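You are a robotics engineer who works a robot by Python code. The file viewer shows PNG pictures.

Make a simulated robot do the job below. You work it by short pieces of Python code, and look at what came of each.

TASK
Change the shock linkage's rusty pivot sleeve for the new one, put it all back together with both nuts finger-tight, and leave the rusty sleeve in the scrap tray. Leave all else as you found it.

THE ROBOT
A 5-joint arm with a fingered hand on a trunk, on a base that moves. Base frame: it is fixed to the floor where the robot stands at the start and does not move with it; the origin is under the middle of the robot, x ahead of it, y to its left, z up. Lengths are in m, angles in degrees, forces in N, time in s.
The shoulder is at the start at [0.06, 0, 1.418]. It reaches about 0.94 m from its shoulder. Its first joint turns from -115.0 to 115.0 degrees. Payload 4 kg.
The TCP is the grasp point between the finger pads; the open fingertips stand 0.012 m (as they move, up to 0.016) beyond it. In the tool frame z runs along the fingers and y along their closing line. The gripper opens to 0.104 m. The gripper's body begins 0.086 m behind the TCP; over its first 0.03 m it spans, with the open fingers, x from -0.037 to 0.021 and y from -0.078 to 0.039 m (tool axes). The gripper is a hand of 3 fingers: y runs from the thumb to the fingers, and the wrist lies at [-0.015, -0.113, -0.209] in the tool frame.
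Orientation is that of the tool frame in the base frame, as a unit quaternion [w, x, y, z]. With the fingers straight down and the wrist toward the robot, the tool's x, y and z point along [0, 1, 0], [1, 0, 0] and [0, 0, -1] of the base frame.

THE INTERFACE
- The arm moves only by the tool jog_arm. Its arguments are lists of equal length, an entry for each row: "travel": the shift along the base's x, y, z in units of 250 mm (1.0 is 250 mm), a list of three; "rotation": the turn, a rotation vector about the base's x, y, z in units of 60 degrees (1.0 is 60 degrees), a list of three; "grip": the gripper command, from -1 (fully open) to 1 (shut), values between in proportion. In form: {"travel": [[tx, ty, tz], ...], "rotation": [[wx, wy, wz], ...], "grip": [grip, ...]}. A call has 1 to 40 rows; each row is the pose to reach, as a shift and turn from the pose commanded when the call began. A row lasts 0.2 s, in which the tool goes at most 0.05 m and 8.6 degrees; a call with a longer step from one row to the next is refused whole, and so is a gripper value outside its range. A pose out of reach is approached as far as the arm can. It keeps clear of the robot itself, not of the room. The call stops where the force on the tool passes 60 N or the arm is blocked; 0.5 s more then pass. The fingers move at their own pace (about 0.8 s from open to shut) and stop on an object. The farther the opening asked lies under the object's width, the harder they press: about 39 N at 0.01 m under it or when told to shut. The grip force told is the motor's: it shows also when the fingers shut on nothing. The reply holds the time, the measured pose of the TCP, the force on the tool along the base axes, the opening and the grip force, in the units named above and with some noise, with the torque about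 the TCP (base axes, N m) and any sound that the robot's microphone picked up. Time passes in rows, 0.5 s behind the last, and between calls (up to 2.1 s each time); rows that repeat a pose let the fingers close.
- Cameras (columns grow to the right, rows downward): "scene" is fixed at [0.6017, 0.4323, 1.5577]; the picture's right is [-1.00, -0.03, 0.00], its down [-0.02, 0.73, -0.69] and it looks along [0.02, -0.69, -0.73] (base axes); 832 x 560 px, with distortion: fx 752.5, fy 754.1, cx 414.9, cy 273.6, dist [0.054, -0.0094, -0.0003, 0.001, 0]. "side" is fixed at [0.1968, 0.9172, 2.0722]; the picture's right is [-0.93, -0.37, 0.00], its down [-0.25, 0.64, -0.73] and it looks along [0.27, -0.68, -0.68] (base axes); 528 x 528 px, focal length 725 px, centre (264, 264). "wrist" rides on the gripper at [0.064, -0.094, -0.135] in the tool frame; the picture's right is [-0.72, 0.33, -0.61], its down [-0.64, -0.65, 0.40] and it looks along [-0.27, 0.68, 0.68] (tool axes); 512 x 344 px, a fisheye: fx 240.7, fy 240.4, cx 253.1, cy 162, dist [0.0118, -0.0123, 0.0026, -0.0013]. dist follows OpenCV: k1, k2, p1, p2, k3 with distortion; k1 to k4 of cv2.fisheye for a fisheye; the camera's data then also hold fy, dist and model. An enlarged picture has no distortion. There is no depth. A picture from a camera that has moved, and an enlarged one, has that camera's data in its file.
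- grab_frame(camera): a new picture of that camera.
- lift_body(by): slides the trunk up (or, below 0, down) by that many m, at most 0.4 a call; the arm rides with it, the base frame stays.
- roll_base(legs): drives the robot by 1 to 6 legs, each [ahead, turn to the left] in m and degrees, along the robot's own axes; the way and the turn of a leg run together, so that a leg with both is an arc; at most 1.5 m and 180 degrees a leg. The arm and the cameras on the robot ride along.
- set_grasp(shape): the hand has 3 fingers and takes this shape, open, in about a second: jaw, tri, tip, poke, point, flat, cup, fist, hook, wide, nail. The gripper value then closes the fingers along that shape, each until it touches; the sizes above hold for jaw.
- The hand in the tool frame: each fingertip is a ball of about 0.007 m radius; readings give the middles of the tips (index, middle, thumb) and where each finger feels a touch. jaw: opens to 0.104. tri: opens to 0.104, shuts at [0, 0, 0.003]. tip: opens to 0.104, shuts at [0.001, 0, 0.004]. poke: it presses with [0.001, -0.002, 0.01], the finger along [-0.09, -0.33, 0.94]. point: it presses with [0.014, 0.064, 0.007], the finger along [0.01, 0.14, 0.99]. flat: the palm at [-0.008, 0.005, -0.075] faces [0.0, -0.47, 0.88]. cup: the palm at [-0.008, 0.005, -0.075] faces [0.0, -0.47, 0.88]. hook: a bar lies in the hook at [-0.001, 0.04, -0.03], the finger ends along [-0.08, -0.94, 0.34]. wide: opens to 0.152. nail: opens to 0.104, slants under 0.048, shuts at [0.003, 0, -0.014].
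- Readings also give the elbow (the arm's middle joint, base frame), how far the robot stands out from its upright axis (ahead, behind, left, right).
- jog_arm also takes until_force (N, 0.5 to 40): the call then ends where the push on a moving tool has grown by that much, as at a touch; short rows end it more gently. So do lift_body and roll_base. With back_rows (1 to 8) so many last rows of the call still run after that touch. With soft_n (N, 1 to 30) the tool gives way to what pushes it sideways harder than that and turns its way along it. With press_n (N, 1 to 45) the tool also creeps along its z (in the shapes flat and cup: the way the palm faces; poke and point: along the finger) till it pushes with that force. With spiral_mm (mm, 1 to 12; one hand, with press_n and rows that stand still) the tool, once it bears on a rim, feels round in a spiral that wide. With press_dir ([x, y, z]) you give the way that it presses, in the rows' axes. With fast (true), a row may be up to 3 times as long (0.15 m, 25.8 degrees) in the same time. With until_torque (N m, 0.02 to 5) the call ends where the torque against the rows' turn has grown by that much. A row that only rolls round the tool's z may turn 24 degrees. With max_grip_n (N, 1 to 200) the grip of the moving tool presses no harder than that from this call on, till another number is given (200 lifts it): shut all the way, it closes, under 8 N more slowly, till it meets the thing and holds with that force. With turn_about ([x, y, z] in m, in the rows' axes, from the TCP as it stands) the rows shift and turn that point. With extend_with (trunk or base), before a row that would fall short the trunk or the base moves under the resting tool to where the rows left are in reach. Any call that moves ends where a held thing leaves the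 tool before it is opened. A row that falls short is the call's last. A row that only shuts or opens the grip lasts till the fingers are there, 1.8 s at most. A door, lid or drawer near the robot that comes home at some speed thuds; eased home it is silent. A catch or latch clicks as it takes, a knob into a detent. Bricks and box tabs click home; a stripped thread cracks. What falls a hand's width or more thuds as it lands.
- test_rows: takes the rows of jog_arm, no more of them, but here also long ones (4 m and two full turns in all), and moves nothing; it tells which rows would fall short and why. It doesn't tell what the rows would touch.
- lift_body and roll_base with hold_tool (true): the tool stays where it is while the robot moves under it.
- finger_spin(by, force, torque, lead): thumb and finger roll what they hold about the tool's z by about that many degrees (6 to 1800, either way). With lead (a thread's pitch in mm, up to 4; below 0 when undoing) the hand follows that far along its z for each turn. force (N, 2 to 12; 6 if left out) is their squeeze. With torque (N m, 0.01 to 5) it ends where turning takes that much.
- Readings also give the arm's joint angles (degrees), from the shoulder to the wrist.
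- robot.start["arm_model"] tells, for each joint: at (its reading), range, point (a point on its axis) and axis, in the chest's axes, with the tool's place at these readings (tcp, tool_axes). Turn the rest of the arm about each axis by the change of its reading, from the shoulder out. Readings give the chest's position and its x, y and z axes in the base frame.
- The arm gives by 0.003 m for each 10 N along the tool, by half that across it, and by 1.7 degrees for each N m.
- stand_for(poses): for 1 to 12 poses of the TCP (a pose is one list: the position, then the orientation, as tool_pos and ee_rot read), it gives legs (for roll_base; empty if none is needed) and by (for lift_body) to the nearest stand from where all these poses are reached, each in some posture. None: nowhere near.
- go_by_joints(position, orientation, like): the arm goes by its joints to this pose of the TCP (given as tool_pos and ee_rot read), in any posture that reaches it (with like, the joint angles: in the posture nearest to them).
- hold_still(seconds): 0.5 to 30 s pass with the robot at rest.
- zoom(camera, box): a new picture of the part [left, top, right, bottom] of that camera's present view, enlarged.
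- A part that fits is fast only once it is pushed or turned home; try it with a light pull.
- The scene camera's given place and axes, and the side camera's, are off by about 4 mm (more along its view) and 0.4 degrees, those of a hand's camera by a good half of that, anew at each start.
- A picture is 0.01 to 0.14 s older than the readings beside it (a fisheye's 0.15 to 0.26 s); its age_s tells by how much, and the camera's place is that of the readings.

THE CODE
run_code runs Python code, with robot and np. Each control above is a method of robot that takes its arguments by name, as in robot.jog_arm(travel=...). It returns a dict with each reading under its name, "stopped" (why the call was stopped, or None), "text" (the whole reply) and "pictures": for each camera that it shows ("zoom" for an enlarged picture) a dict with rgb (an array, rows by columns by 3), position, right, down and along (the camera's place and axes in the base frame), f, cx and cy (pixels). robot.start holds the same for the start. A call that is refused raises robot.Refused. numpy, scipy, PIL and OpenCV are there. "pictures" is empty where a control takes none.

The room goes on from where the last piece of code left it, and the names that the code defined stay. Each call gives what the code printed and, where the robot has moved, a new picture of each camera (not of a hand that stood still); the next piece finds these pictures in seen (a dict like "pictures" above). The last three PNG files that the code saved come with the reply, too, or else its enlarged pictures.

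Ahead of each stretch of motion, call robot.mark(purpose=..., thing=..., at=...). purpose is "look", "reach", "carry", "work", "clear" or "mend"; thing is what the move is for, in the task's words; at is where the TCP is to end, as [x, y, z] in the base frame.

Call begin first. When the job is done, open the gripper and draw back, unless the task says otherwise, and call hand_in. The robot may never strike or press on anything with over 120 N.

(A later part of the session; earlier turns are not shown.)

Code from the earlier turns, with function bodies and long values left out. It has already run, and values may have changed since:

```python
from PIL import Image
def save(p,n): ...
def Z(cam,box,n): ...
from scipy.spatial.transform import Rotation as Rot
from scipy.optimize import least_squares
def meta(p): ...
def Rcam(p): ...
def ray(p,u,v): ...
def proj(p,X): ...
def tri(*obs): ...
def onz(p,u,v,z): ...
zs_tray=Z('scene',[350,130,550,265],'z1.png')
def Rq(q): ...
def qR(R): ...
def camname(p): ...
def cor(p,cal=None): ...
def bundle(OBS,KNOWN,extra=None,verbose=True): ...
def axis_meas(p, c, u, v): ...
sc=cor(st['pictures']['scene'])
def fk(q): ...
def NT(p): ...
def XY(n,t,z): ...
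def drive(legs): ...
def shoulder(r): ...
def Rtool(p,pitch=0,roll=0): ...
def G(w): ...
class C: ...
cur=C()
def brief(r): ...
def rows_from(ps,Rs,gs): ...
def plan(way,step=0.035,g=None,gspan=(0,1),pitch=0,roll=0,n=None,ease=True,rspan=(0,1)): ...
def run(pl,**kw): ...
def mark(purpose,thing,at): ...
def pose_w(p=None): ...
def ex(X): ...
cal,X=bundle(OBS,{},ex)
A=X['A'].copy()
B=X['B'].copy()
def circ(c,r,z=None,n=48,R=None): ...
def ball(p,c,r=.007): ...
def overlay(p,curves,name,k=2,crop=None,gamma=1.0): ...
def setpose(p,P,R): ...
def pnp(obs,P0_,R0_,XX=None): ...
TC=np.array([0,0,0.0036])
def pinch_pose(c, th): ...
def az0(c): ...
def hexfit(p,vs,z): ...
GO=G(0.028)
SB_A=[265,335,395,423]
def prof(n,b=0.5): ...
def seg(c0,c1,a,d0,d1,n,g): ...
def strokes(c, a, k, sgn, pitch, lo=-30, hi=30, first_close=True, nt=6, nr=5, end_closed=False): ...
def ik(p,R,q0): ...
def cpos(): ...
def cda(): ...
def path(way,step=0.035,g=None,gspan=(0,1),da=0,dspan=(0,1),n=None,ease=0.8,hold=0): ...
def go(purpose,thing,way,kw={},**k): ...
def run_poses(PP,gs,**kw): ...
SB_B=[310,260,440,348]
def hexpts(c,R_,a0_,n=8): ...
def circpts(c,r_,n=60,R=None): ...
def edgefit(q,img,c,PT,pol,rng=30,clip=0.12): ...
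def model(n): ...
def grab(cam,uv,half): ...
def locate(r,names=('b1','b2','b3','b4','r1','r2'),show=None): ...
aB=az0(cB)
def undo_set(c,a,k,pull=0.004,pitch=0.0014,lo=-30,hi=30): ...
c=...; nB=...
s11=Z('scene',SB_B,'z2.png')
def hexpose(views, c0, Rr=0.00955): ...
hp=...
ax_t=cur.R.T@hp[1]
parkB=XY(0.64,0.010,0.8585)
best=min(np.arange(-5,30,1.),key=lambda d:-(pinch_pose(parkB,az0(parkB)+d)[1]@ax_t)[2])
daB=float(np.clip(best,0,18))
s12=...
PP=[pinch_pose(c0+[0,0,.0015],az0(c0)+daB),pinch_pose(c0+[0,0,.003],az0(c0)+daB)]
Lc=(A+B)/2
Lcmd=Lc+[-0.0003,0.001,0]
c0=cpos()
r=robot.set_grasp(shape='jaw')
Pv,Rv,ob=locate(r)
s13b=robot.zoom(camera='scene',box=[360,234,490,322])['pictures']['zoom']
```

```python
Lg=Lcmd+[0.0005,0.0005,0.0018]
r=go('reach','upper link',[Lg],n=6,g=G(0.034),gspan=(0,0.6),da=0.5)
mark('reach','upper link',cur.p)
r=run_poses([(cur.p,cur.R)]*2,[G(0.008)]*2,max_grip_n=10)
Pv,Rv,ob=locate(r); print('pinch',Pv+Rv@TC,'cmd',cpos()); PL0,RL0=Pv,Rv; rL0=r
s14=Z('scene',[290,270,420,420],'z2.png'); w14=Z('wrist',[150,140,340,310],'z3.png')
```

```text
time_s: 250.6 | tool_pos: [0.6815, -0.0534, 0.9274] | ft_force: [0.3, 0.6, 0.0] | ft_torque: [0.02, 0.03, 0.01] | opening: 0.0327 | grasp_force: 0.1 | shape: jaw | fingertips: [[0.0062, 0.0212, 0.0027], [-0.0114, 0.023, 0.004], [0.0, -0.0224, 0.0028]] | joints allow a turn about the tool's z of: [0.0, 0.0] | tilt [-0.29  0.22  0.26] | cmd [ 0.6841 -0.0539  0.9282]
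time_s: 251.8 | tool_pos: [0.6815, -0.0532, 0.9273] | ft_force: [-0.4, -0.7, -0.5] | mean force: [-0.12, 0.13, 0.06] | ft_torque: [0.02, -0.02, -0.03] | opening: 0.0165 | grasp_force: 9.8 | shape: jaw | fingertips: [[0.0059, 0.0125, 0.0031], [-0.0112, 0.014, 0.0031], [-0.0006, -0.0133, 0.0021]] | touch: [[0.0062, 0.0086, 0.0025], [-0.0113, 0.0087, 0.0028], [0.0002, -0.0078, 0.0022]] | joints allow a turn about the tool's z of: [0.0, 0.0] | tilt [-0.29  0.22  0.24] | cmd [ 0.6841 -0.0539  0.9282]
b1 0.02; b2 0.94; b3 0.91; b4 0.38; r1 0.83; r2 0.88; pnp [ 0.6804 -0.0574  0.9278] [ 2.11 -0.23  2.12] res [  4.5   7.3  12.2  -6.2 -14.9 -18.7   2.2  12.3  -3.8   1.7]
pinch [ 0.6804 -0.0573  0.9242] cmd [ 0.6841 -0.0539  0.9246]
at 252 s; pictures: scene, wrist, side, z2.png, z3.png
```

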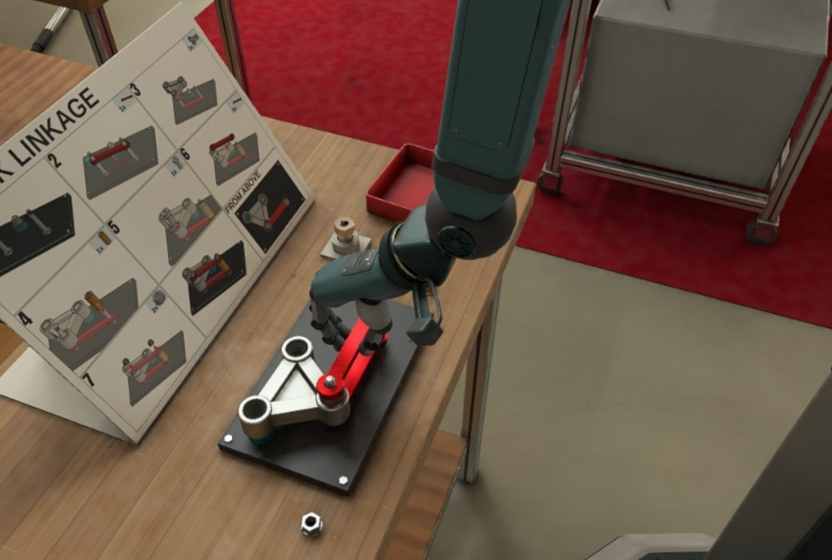

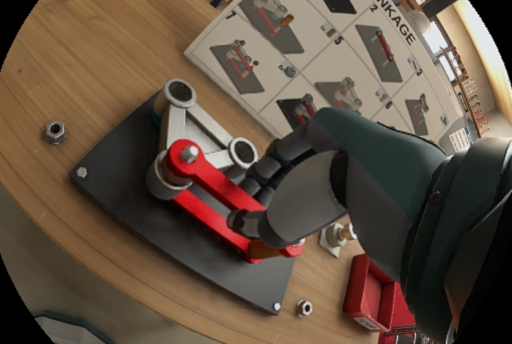

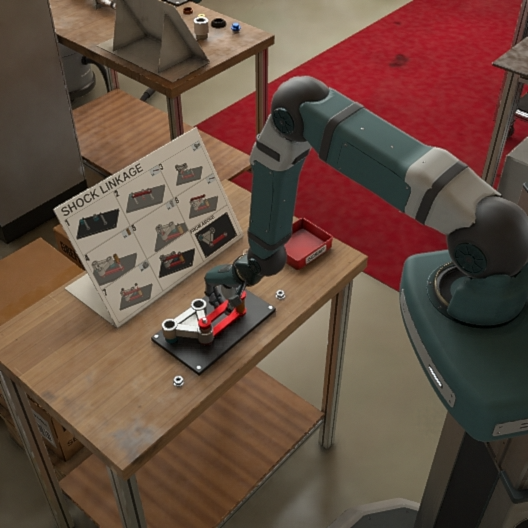

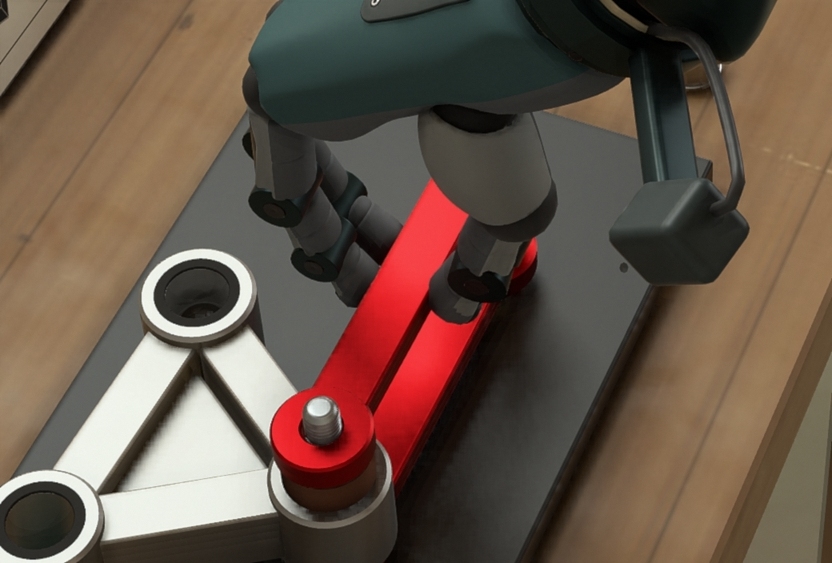

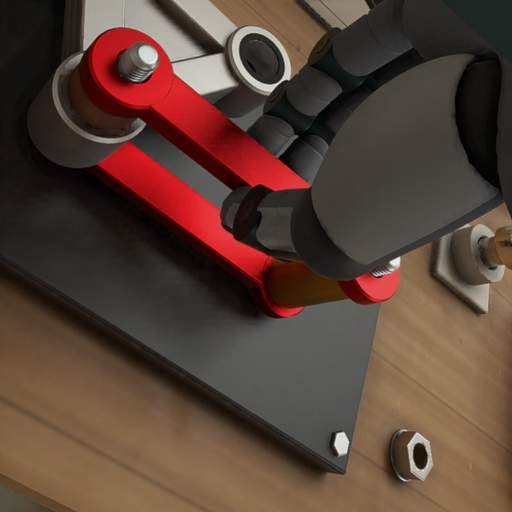

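```python
def locate(r,names=('b1','b2','b3','r1','r2'),thr=0.6):
    P=np.array(r['tool_pos'])+np.array([0,-.002,0]);R=Rq(r['ee_rot']); w=robot.grab_frame(camera='wrist')['pictures']['wrist']; obs=[]
    for n in names:
        uv=proj(cor(setpose(w,P,R)),X[n])
        if not(12<uv[0]<500 and 10<uv[1]<334): continue
        z=grab('wrist',uv,40); q=cor(setpose(z,P,R)); PT,pol=model(n)
        u,s=edgefit(q,z['rgb'],X[n],PT,pol,rng=int(z['f']*0.028))
        if s>thr: obs.append((n,z,*u))
        print(n,round(s,2),end='; ')
    P,R=pnp(obs,P,R)
    return P,R,obs
PL0,RL0,ob=locate(r); print('pinch',PL0+RL0@TC,'cmd',cpos())
WB_LA=[155,120,225,190]; WB_LB=[260,210,330,280]
refLA=Z('wrist',WB_LA,'z1.png'); refLB=Z('wrist',WB_LB,'z2.png')
c0=cpos()
r=go('carry','upper link',[c0+[0,0,.021]],n=6,ease=0,da=0.5,hold=1,kw=dict(until_force=6))
s15=Z('scene',[290,270,420,420],'z3.png'); a=Z('wrist',WB_LA,'z4.png')
Image.fromarray(np.hstack([refLA['rgb'],a['rgb']])).save('z1.png')
```

```text
b1 0.01; b2 0.94; b3 0.91; r1 0.83; r2 0.88; pnp [ 0.6823 -0.0559  0.9263] [0.31 0.64 0.49] res [ 0.7 -1.  -1.6 -1.2  0.8  1.3  0.   0.4]
pinch [ 0.6822 -0.0559  0.9227] cmd [ 0.6841 -0.0539  0.9246]
time_s: 253.5 | tool_pos: [0.684, -0.0523, 0.9475] | ft_force: [-1.0, -0.2, -0.4] | ft_torque: [0.03, 0.02, 0.0] | opening: 0.0163 | grasp_force: 10.0 | shape: jaw | fingertips: [[0.0059, 0.0125, 0.0031], [-0.0112, 0.014, 0.0031], [0.0, -0.0133, 0.0024]] | touch: [[0.0062, 0.0083, 0.0031], [-0.0111, 0.0078, 0.0029], [0.0005, -0.0082, 0.0023]] | joints allow a turn about the tool's z of: [0.0, 0.0] | tilt [-0.32  0.06  0.05] | cmd [ 0.6841 -0.0539  0.9492]
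at 254 s; pictures: scene, wrist, side, z3.png, z4.png, z1.png
```

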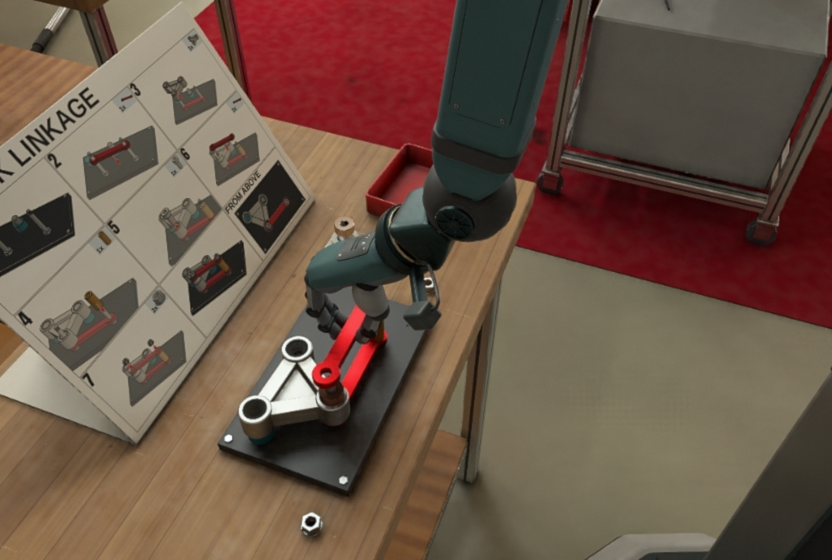

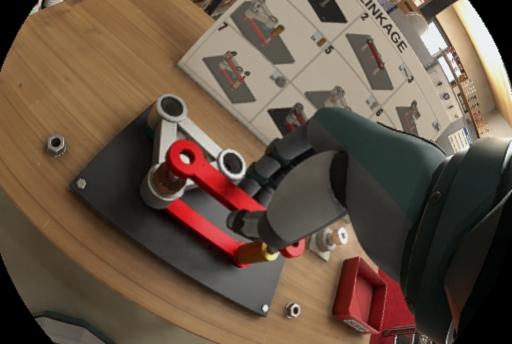

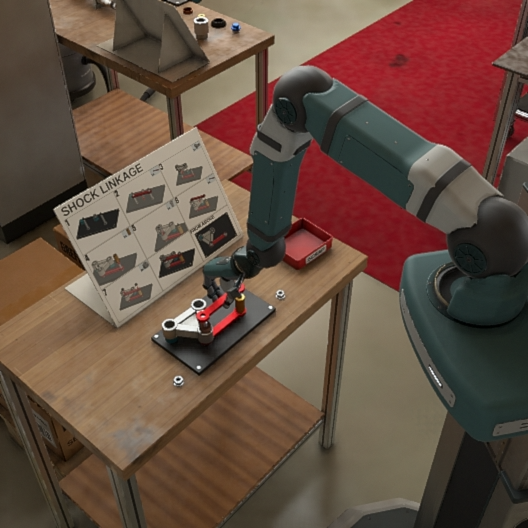

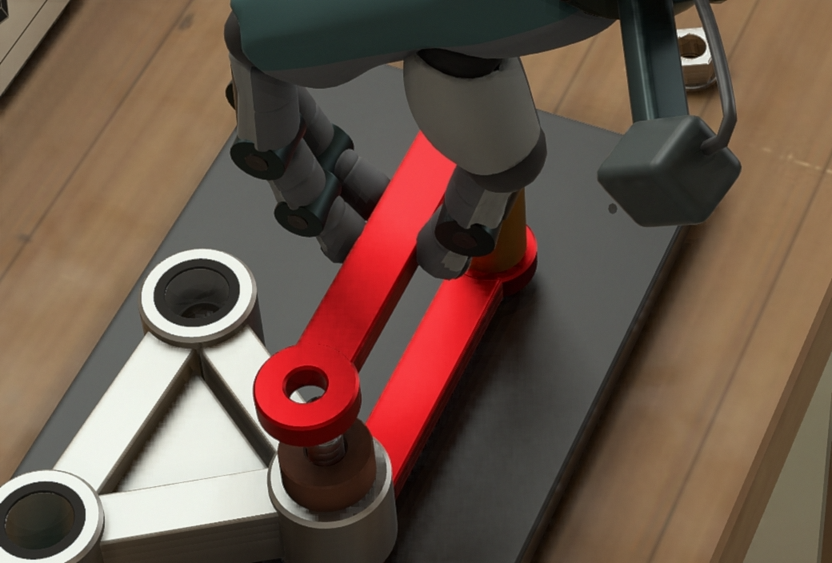

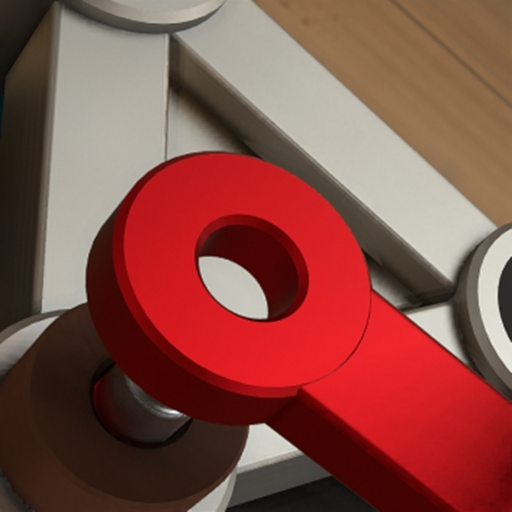

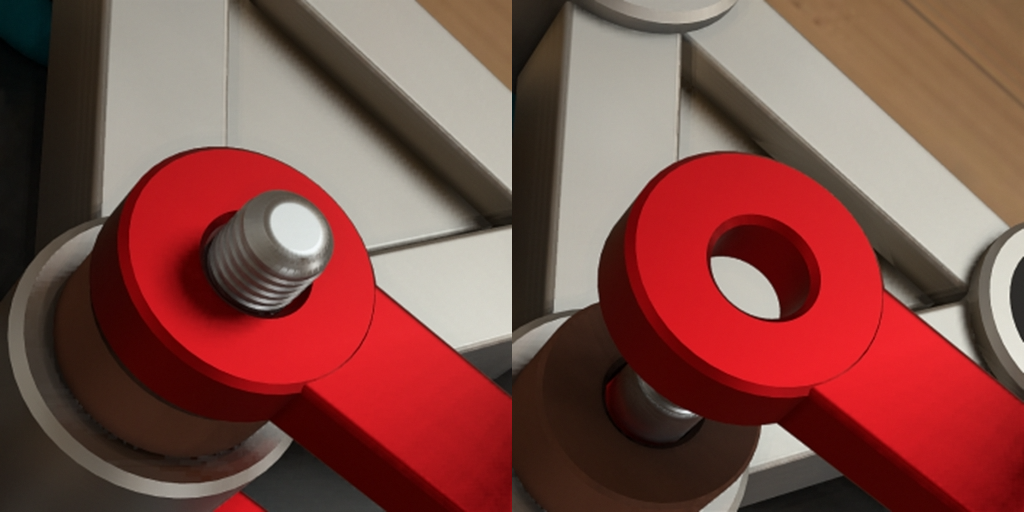

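```python
restL=(X['r1']+X['r2'])/2+[0.0006,0.0015,0]; restL[2]=0.9121; print(restL,az0(restL))
c0=cpos()
r=go('carry','upper link',[c0+[0.003,0.001,.006],(c0+restL)/2*[1,1,0]+[0,0,0.953],restL+[-0.003,-0.001,.024],restL+[0,0,.008]],step=0.016,da=0)
r=go('carry','upper link',[restL-[0,0,.005]],n=6,ease=0,da=0,kw=dict(until_force=2.5))
s16=Z('scene',[215,290,375,450],'z2.png'); w16=Z('wrist',[150,130,340,300],'z3.png')
```

```text
[ 0.7631 -0.0238  0.9121] -14.390078721785224
time_s: 255.8 | tool_pos: [0.7614, -0.0226, 0.9212] | ft_force: [-0.6, 0.3, -0.4] | ft_torque: [-0.01, 0.01, 0.04] | opening: 0.0163 | grasp_force: 10.0 | shape: jaw | fingertips: [[0.0059, 0.0125, 0.0031], [-0.0112, 0.014, 0.0031], [0.0, -0.0133, 0.0024]] | touch: [[0.0062, 0.0079, 0.0025], [-0.0115, 0.0078, 0.0033], [0.0002, -0.0093, 0.0019]] | joints allow a turn about the tool's z of: [0.0, 0.0] | tilt [ 0.16 -0.02 -0.23] | cmd [ 0.7631 -0.0238  0.9237]
time_s: 257.3 | tool_pos: [0.7616, -0.0233, 0.9156] | ft_force: [-1.1, 0.6, 0.4] | ft_torque: [0.01, 0.01, -0.01] | opening: 0.0164 | grasp_force: 9.8 | shape: jaw | fingertips: [[0.0059, 0.0125, 0.0031], [-0.0112, 0.014, 0.0031], [0.0, -0.0133, 0.0024]] | touch: [[0.006, 0.0078, 0.0033], [-0.0106, 0.0078, 0.0026], [0.0001, -0.0097, 0.0012]] | joints allow a turn about the tool's z of: [0.0, 0.0] | stopped in row 5: the force on the tool changed by as much as was asked; the commanded pose now lies on the row's line, as far along as the tool got | tilt [ 0.16 -0.02 -0.17] | cmd [ 0.7631 -0.0238  0.9156]
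at 257 s; pictures: scene, wrist, side, z2.png, z3.png
```

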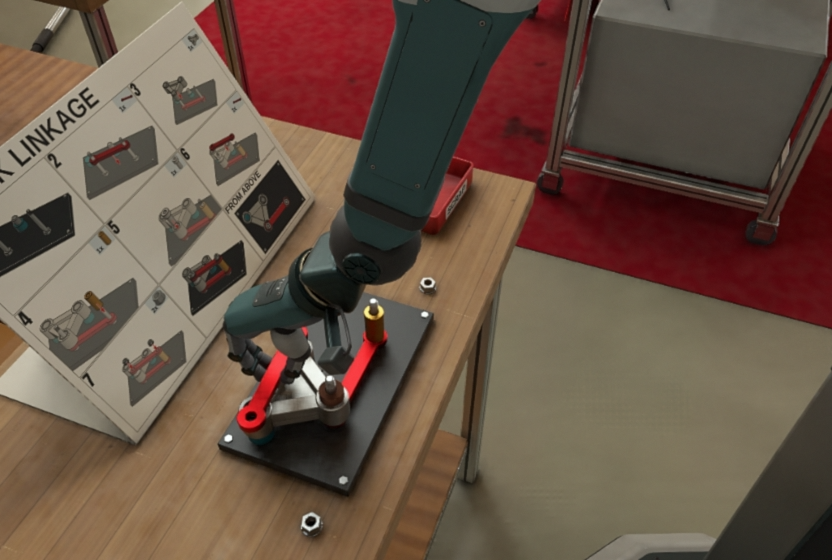

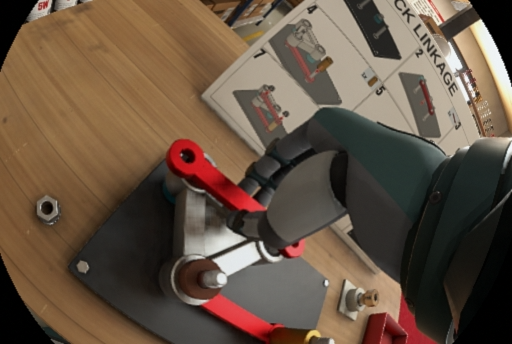

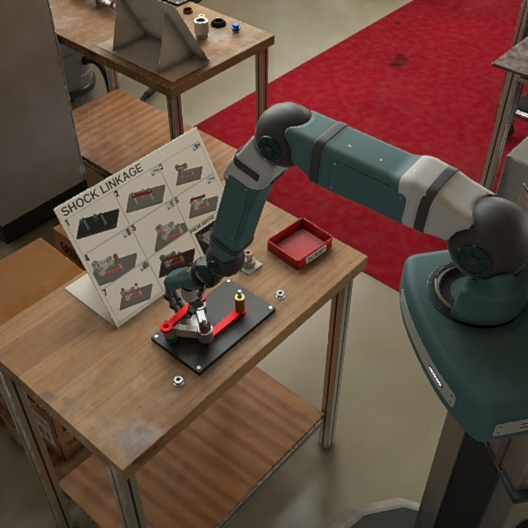

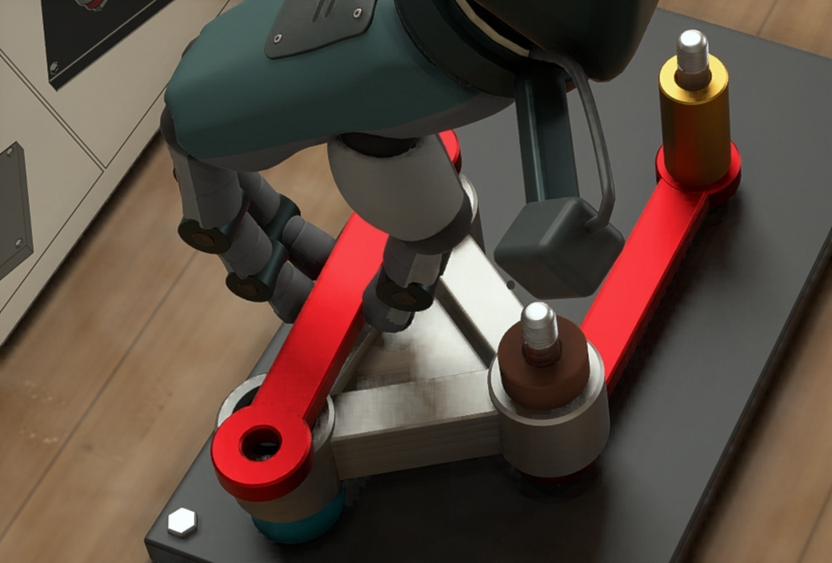

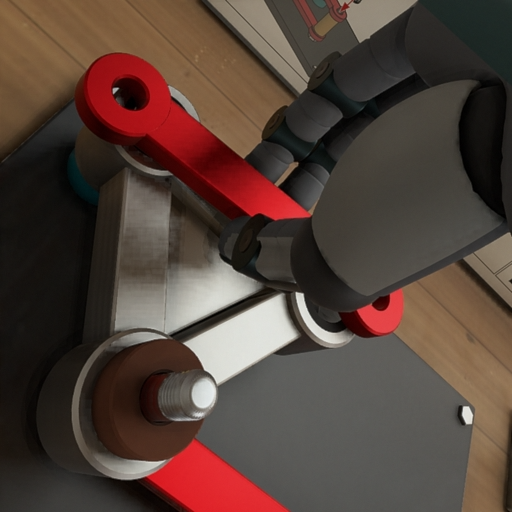

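```python
restL_cmd=cpos().copy(); c0=cpos()
mark('clear','upper link',cur.p+[0,0,.002])
r=run_poses([pinch_pose(c0+[0,0,.0005],az0(c0)),pinch_pose(c0+[0,0,.002],az0(c0))],[G(0.024),G(0.028)])
Rz=Rtool(A); cS=A+Rz@[0.002,-0.001,0]+[0.0008,0.0018,0]; cS[2]=0.9162; print(cS)
c0=cpos()
r=go('reach','rusty sleeve',[c0+[0,0,.022],(c0+cS)/2*[1,1,0]+[0,0,0.963],cS+[0.002,0,.04],cS+[0,0,.018]],step=0.018,g=G(0.042),gspan=(0.25,0.7),hold=1)
Pv,Rv,ob=locate(r); print('pinch',Pv+Rv@TC,'cmd',cpos(),'A in tool',Rv.T@(A*[1,1,0]+[0,0,Pv[2]]-Pv))
s17=Z('scene',[215,290,375,450],'z2.png'); w17=Z('wrist',[180,155,290,265],'z3.png')
```

```text
time_s: 258.6 | tool_pos: [0.7624, -0.0218, 0.9177] | ft_force: [0.3, 0.0, 0.3] | ft_torque: [0.01, -0.01, -0.01] | opening: 0.0292 | grasp_force: 0.0 | shape: jaw | fingertips: [[0.0059, 0.0202, 0.0046], [-0.0116, 0.021, 0.0036], [-0.0005, -0.0203, 0.0024]] | joints allow a turn about the tool's z of: [0.0, 0.0] | tilt [ 0.16 -0.02 -0.33] | cmd [ 0.7631 -0.0238  0.9176]
[0.7022 0.0005 0.9162]
time_s: 261.0 | tool_pos: [0.7021, 0.0015, 0.9386] | ft_force: [-0.3, -0.3, -0.1] | ft_torque: [-0.01, 0.02, 0.03] | opening: 0.0406 | grasp_force: 0.0 | shape: jaw | fingertips: [[0.007, 0.0279, 0.0036], [-0.0107, 0.0288, 0.004], [-0.0004, -0.0295, 0.003]] | joints allow a turn about the tool's z of: [0.0, 0.0] | tilt [ 0.05 -0.25 -0.28] | cmd [0.7022 0.0005 0.9378]
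b1 0.93; b2 0.91; b3 0.92; r1 0.13; r2 0.19; pnp [ 0.7025 -0.0004  0.9374] [-0.   -0.21 -0.16] res [ 0.   0.4  0.1 -0.3 -0.1 -0. ]
pinch [ 0.7025 -0.0004  0.9338] cmd [0.7022 0.0005 0.9342] A in tool [-0.0031  0.0002 -0.    ]
at 261 s; pictures: scene, wrist, side, z2.png, z3.png
```

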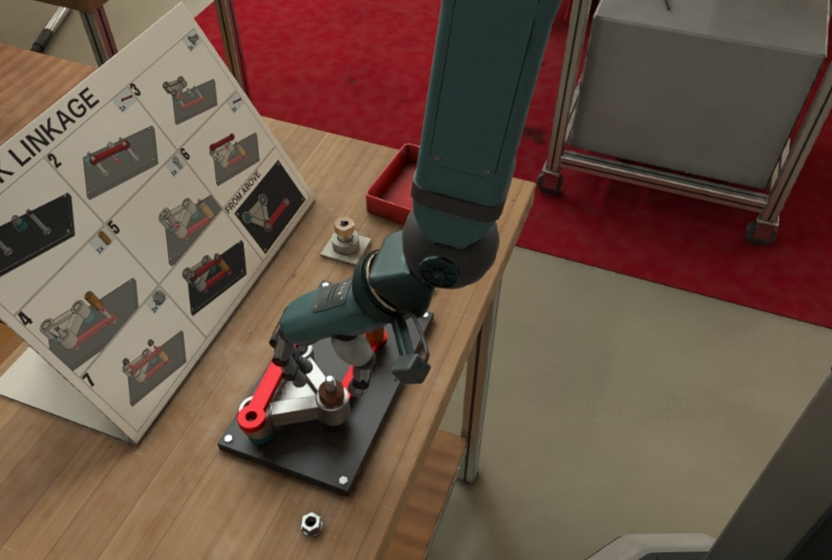

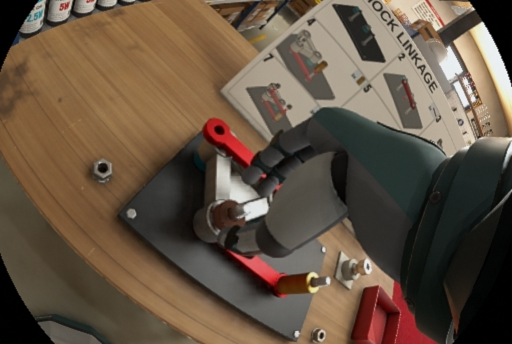

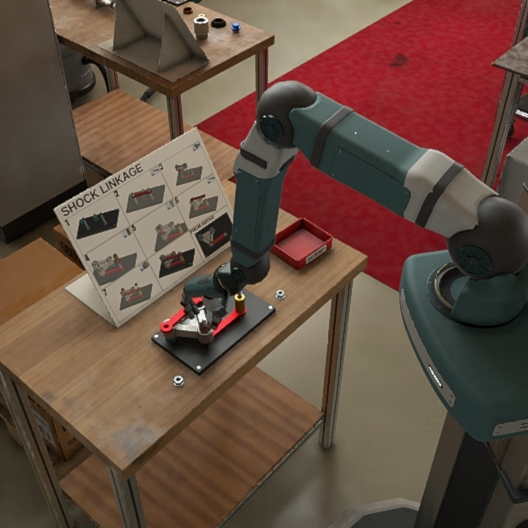

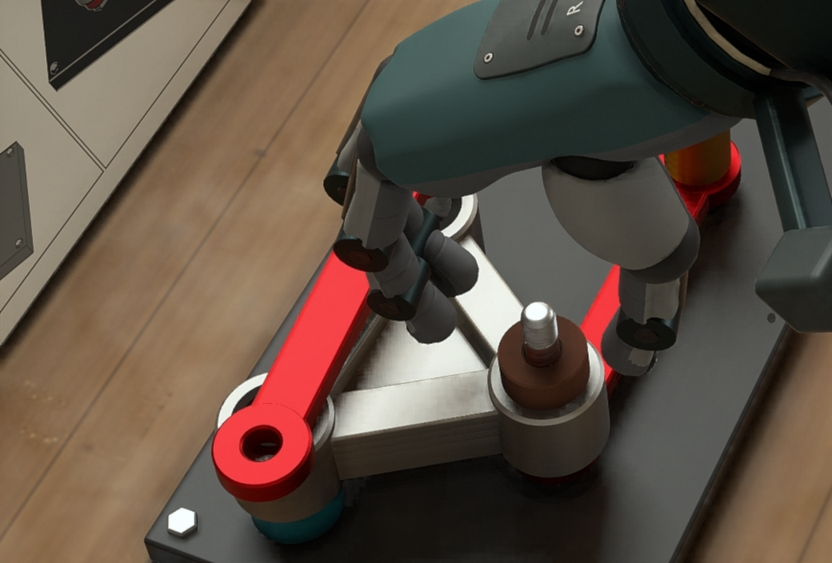

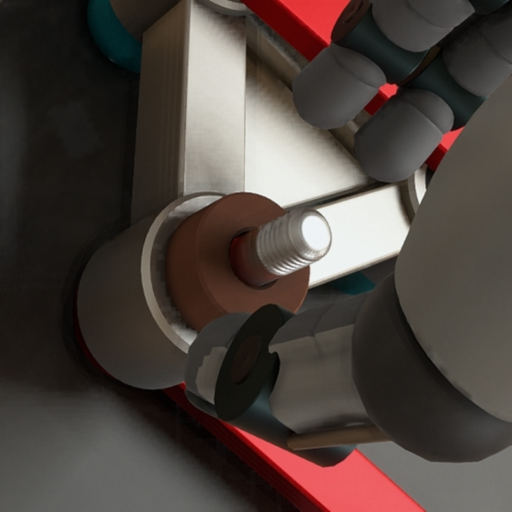

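```python
cS=np.array([0.7018,0.0006,0.9150])
r=go('reach','rusty sleeve',[cS],n=4)
r=run_poses([(cur.p,cur.R)]*2,[G(0.015)]*2,max_grip_n=10)
PS0,RS0,ob=locate(r,names=('b1','b2','b3')); print('pinch',PS0+RS0@TC,'cmd',cpos(),'head top in tool',RS0.T@(A*[1,1,0]+[0,0,0.918]-PS0)); rS0=r
WB_S=[195,160,295,260]
s18=Z('scene',SB_A,'z2.png'); w18=Z('wrist',WB_S,'z3.png')
```

```text
time_s: 262.2 | tool_pos: [0.6992, 0.0004, 0.9185] | ft_force: [-0.4, 0.1, 0.1] | ft_torque: [0.0, 0.02, -0.02] | opening: 0.0406 | grasp_force: 0.0 | shape: jaw | fingertips: [[0.007, 0.0279, 0.0036], [-0.0107, 0.0288, 0.004], [-0.0004, -0.0295, 0.003]] | joints allow a turn about the tool's z of: [0.0, 0.0] | tilt [ 0.07 -0.09 -0.09] | cmd [0.7018 0.0006 0.9186]
time_s: 263.4 | tool_pos: [0.7002, 0.0001, 0.9187] | ft_force: [-0.1, 0.8, 1.6] | mean force: [-0.44, 0.19, 0.33] | ft_torque: [-0.04, -0.05, 0.02] | opening: 0.0203 | grasp_force: 10.1 | shape: jaw | fingertips: [[0.0056, 0.0171, 0.0041], [-0.0107, 0.0173, 0.0043], [0.0001, -0.0187, 0.0031]] | touch: [[0.0044, 0.0133, 0.0033], [-0.0068, 0.0136, 0.0108], [-0.0001, -0.0124, 0.0039]] | joints allow a turn about the tool's z of: [0.0, 0.0] | tilt [-0.02 -0.16 -0.09] | cmd [0.7018 0.0006 0.9186]
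b1 0.92; b2 0.9; b3 0.92; pnp [ 0.6999 -0.0016  0.9167] [-0.06 -0.18 -0.02] res [ 0.1  0.3  0.  -0.2 -0.1 -0. ]
pinch [ 0.6999 -0.0016  0.9131] cmd [0.7018 0.0006 0.915 ] head top in tool [-0.0013  0.0024 -0.0013]
at 263 s; pictures: scene, wrist, side, z2.png, z3.png
```

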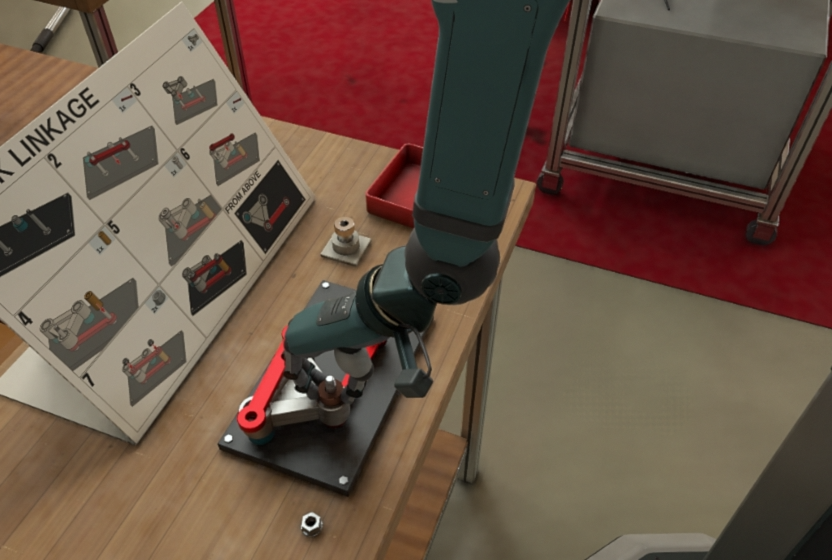

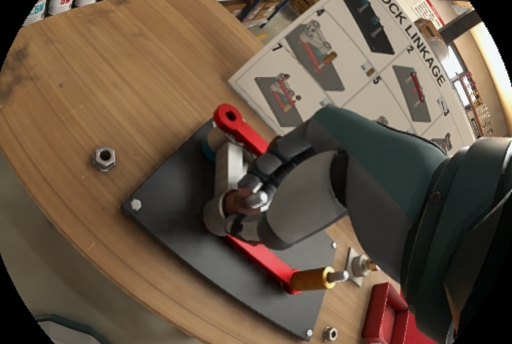

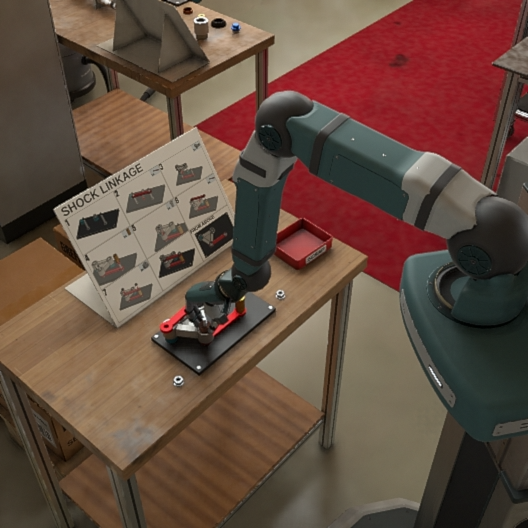

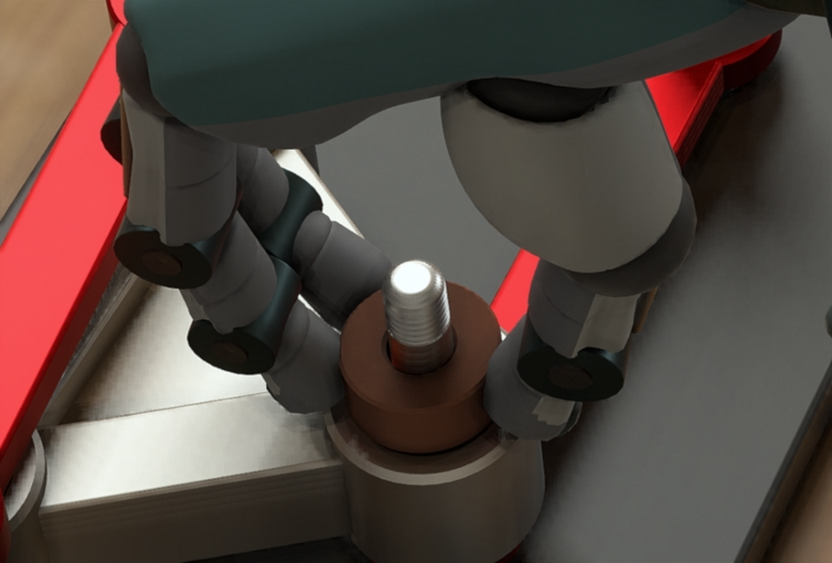

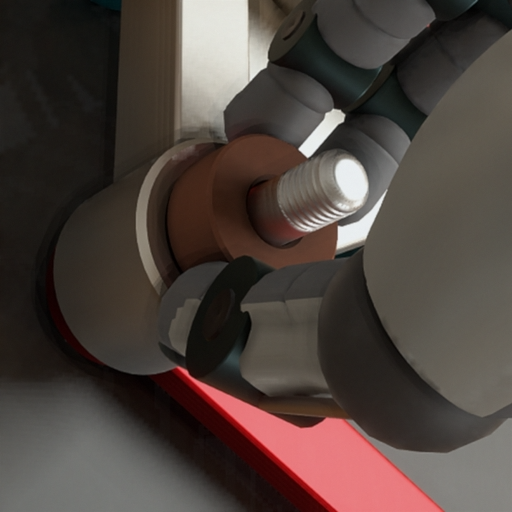

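```python
BIAS=np.array([0.0016,-0.0015,0])
c0=cpos(); yv=cur.R[:,1]; xv=cur.R[:,0]
r=go('carry','rusty sleeve',[c0+[0,0,.012]-0.001*yv+0.0008*xv],n=4,ease=0,hold=1,kw=dict(until_force=8))
s19=Z('scene',SB_A,'z2.png'); w19=Z('wrist',WB_S,'z3.png')
```

```text
time_s: 264.8 | tool_pos: [0.6987, 0.0027, 0.9312] | ft_force: [-0.7, -2.8, -1.4] | ft_torque: [-0.01, -0.01, 0.03] | opening: 0.0198 | grasp_force: 10.2 | shape: jaw | fingertips: [[0.0056, 0.0171, 0.0041], [-0.0115, 0.0162, 0.0038], [-0.0008, -0.017, 0.002]] | touch: [[0.0038, 0.0127, 0.0037], [-0.0079, 0.0124, 0.0037], [-0.0009, -0.0112, 0.0031]] | joints allow a turn about the tool's z of: [0.0, 0.0] | tilt [ 0.14 -0.18 -0.33] | cmd [0.701  0.0016 0.9306]
at 265 s; pictures: scene, wrist, side, z2.png, z3.png
```

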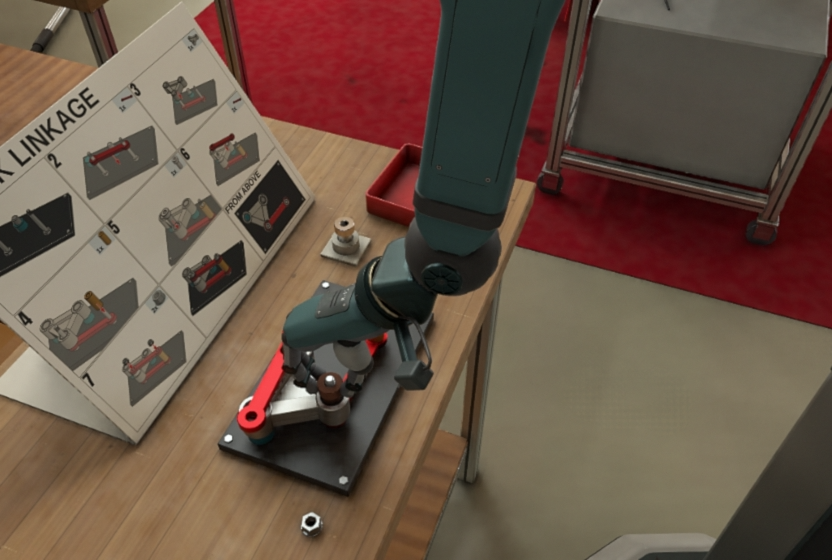

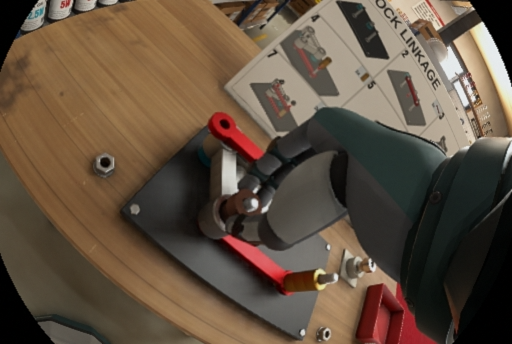

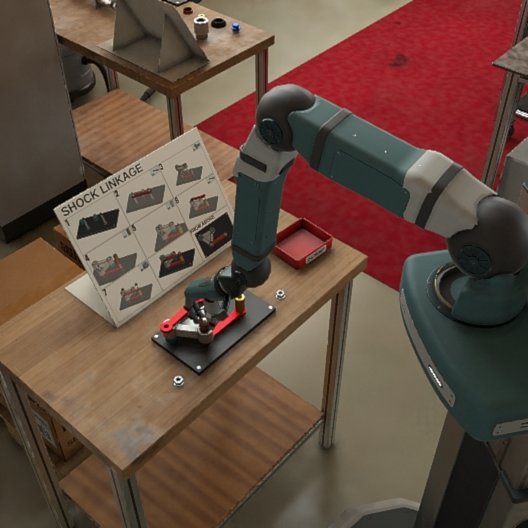

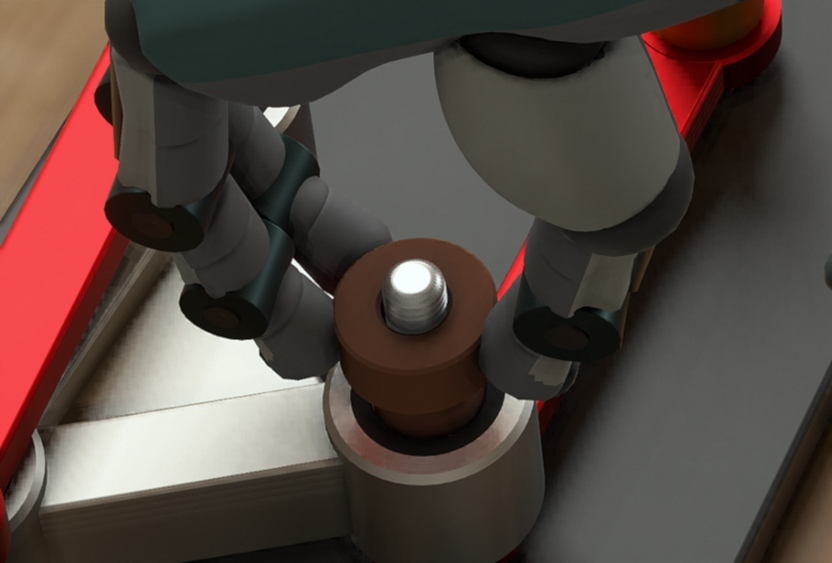

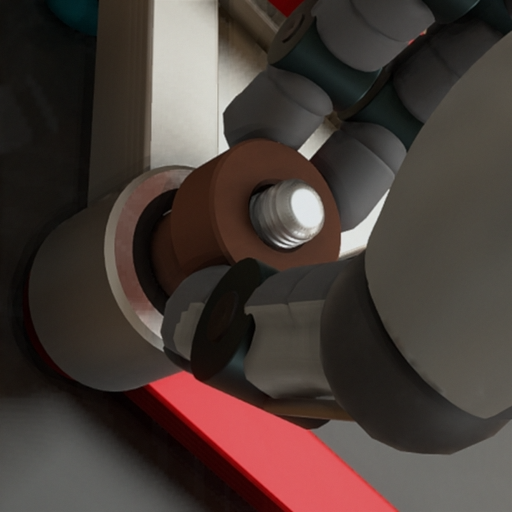

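```python
tr=np.mean([onz(cor(zs_tray),*v,0.884) for v in [(238,55),(515,140),(355,365),(62,268)]],0); print(tr)
c0=cpos()
r=go('carry','rusty sleeve',[c0+[0,-0.0012,.006],c0+[0,-0.0012,.054]],n=8,ease=0,kw=dict(until_force=8))
if not r['stopped']:
    wS=Z('wrist',WB_S,'z3.png'); sS=Z('scene',[265,315,395,425],'z2.png'); rS1=r; cS1=cpos().copy()
    PS1,RS1,ob=locate(r,names=('b1','b2','b3'))
```

```text
[ 0.6215 -0.381   0.884 ]
time_s: 267.4 | tool_pos: [0.6999, 0.0007, 0.9853] | ft_force: [0.3, -0.2, -1.0] | ft_torque: [0.0, 0.0, 0.0] | opening: 0.0209 | grasp_force: 9.9 | shape: jaw | fingertips: [[0.0061, 0.0179, 0.0041], [-0.0107, 0.0157, 0.0029], [0.0005, -0.0166, 0.0033]] | touch: [[0.004, 0.0128, 0.0032], [-0.0078, 0.0115, 0.0033], [0.0004, -0.0119, 0.0022]] | joints allow a turn about the tool's z of: [0.0, 0.0] | tilt [ 0.07 -0.09 -0.14] | cmd [0.701  0.0004 0.9846]
b1 0.94; b2 0.93; b3 0.92; pnp [ 0.7006 -0.0001  0.983 ] [-0.03 -0.18 -0.13] res [ 0.2  0.3 -0.  -0.2 -0.1  0. ]
at 267 s; pictures: scene, wrist, side, z3.png, z2.png
```

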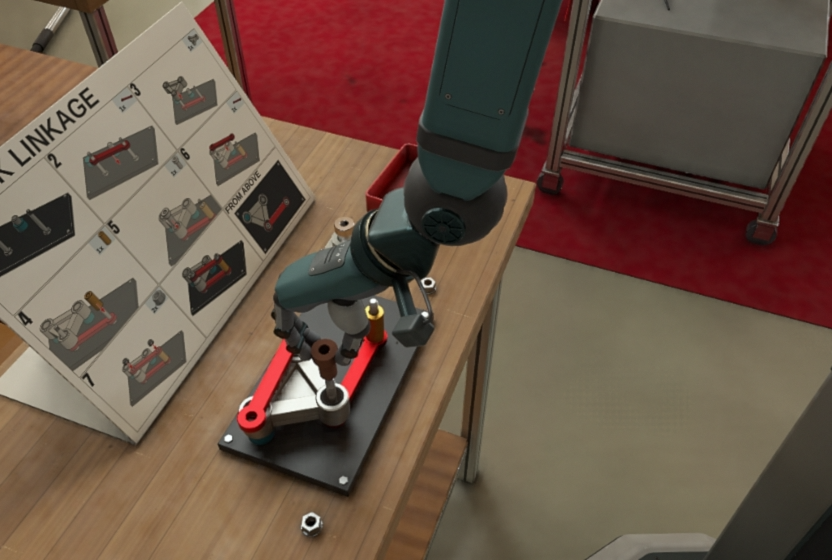

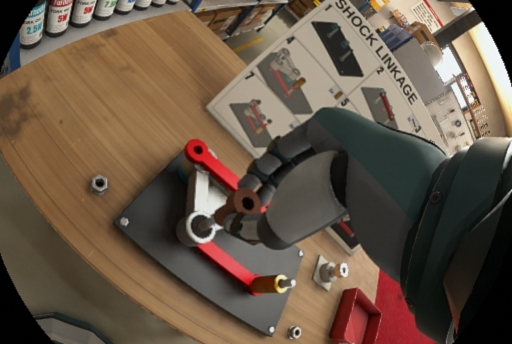

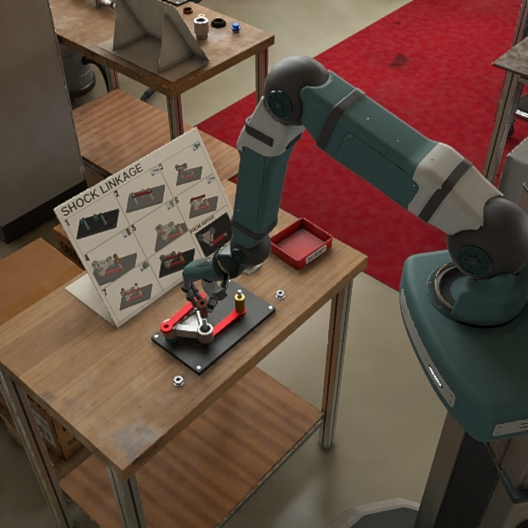

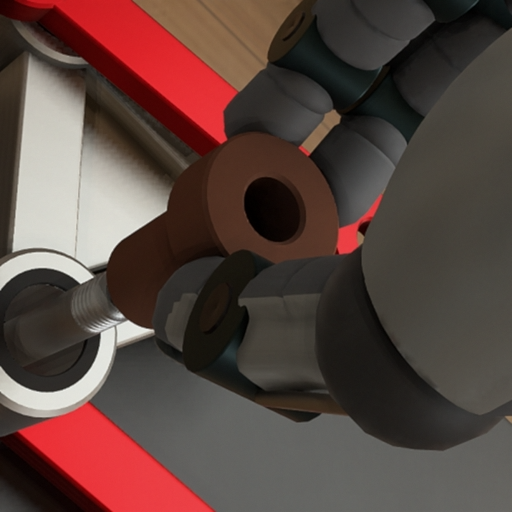

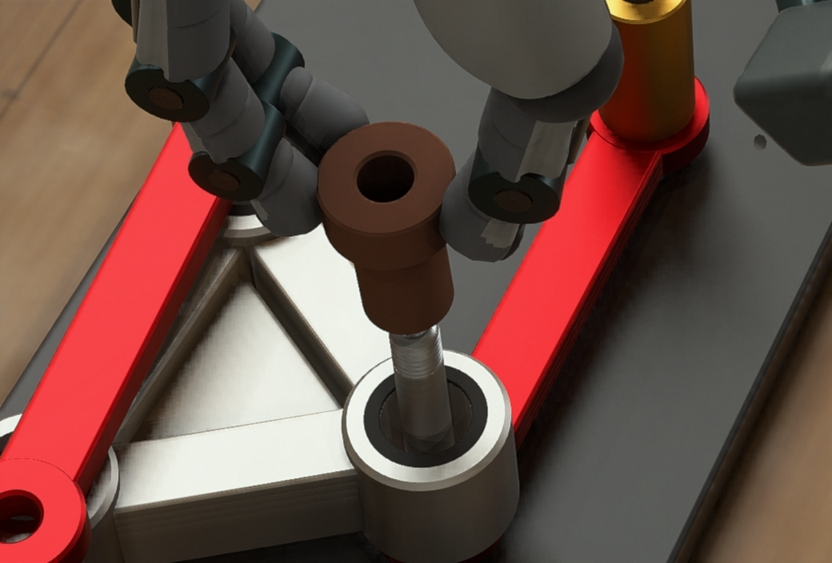

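```python
c0=cpos(); cT=np.array([tr[0],tr[1],0.8885])
r=go('carry','rusty sleeve',[c0+[-0.012,-0.035,.012],np.array([0.655,-0.2,0.992]),cT+[0.002,0.02,.07],cT+[0,0,.009]],step=0.033)
r=go('carry','rusty sleeve',[cT-[0,0,.007]],n=6,ease=0,kw=dict(until_force=2))
s20=Z('scene',[340,120,500,250],'z2.png'); w20=Z('wrist',[150,130,330,300],'z3.png')
```

```text
time_s: 271.6 | tool_pos: [0.6216, -0.3832, 0.9021] | ft_force: [0.2, 0.3, -0.5] | ft_torque: [0.03, 0.01, 0.0] | opening: 0.0207 | grasp_force: 10.0 | shape: jaw | fingertips: [[0.0064, 0.0172, 0.0039], [-0.0103, 0.016, 0.0045], [0.0009, -0.0173, 0.0033]] | touch: [[0.005, 0.0127, 0.0037], [-0.0062, 0.0111, 0.0031], [0.0001, -0.0116, 0.0034]] | joints allow a turn about the tool's z of: [0.0, 0.0] | tilt [ 0.32  0.12 -0.08] | cmd [ 0.6215 -0.381   0.9011]
time_s: 273.1 | tool_pos: [0.6224, -0.3807, 0.8933] | ft_force: [0.6, 0.1, -0.7] | ft_torque: [-0.01, -0.01, 0.0] | opening: 0.0207 | grasp_force: 10.1 | shape: jaw | fingertips: [[0.0061, 0.017, 0.0033], [-0.0103, 0.016, 0.0045], [0.0009, -0.0173, 0.0033]] | touch: [[0.005, 0.0133, 0.0034], [-0.007, 0.0117, 0.0044], [-0.0001, -0.0116, 0.003]] | joints allow a turn about the tool's z of: [0.0, 0.0] | stopped in row 5: the force on the tool changed by as much as was asked; the commanded pose now lies on the row's line, as far along as the tool got | tilt [ 0.29 -0.14 -0.39] | cmd [ 0.6215 -0.381   0.8933]
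at 273 s; pictures: scene, wrist, side, z2.png, z3.png
```

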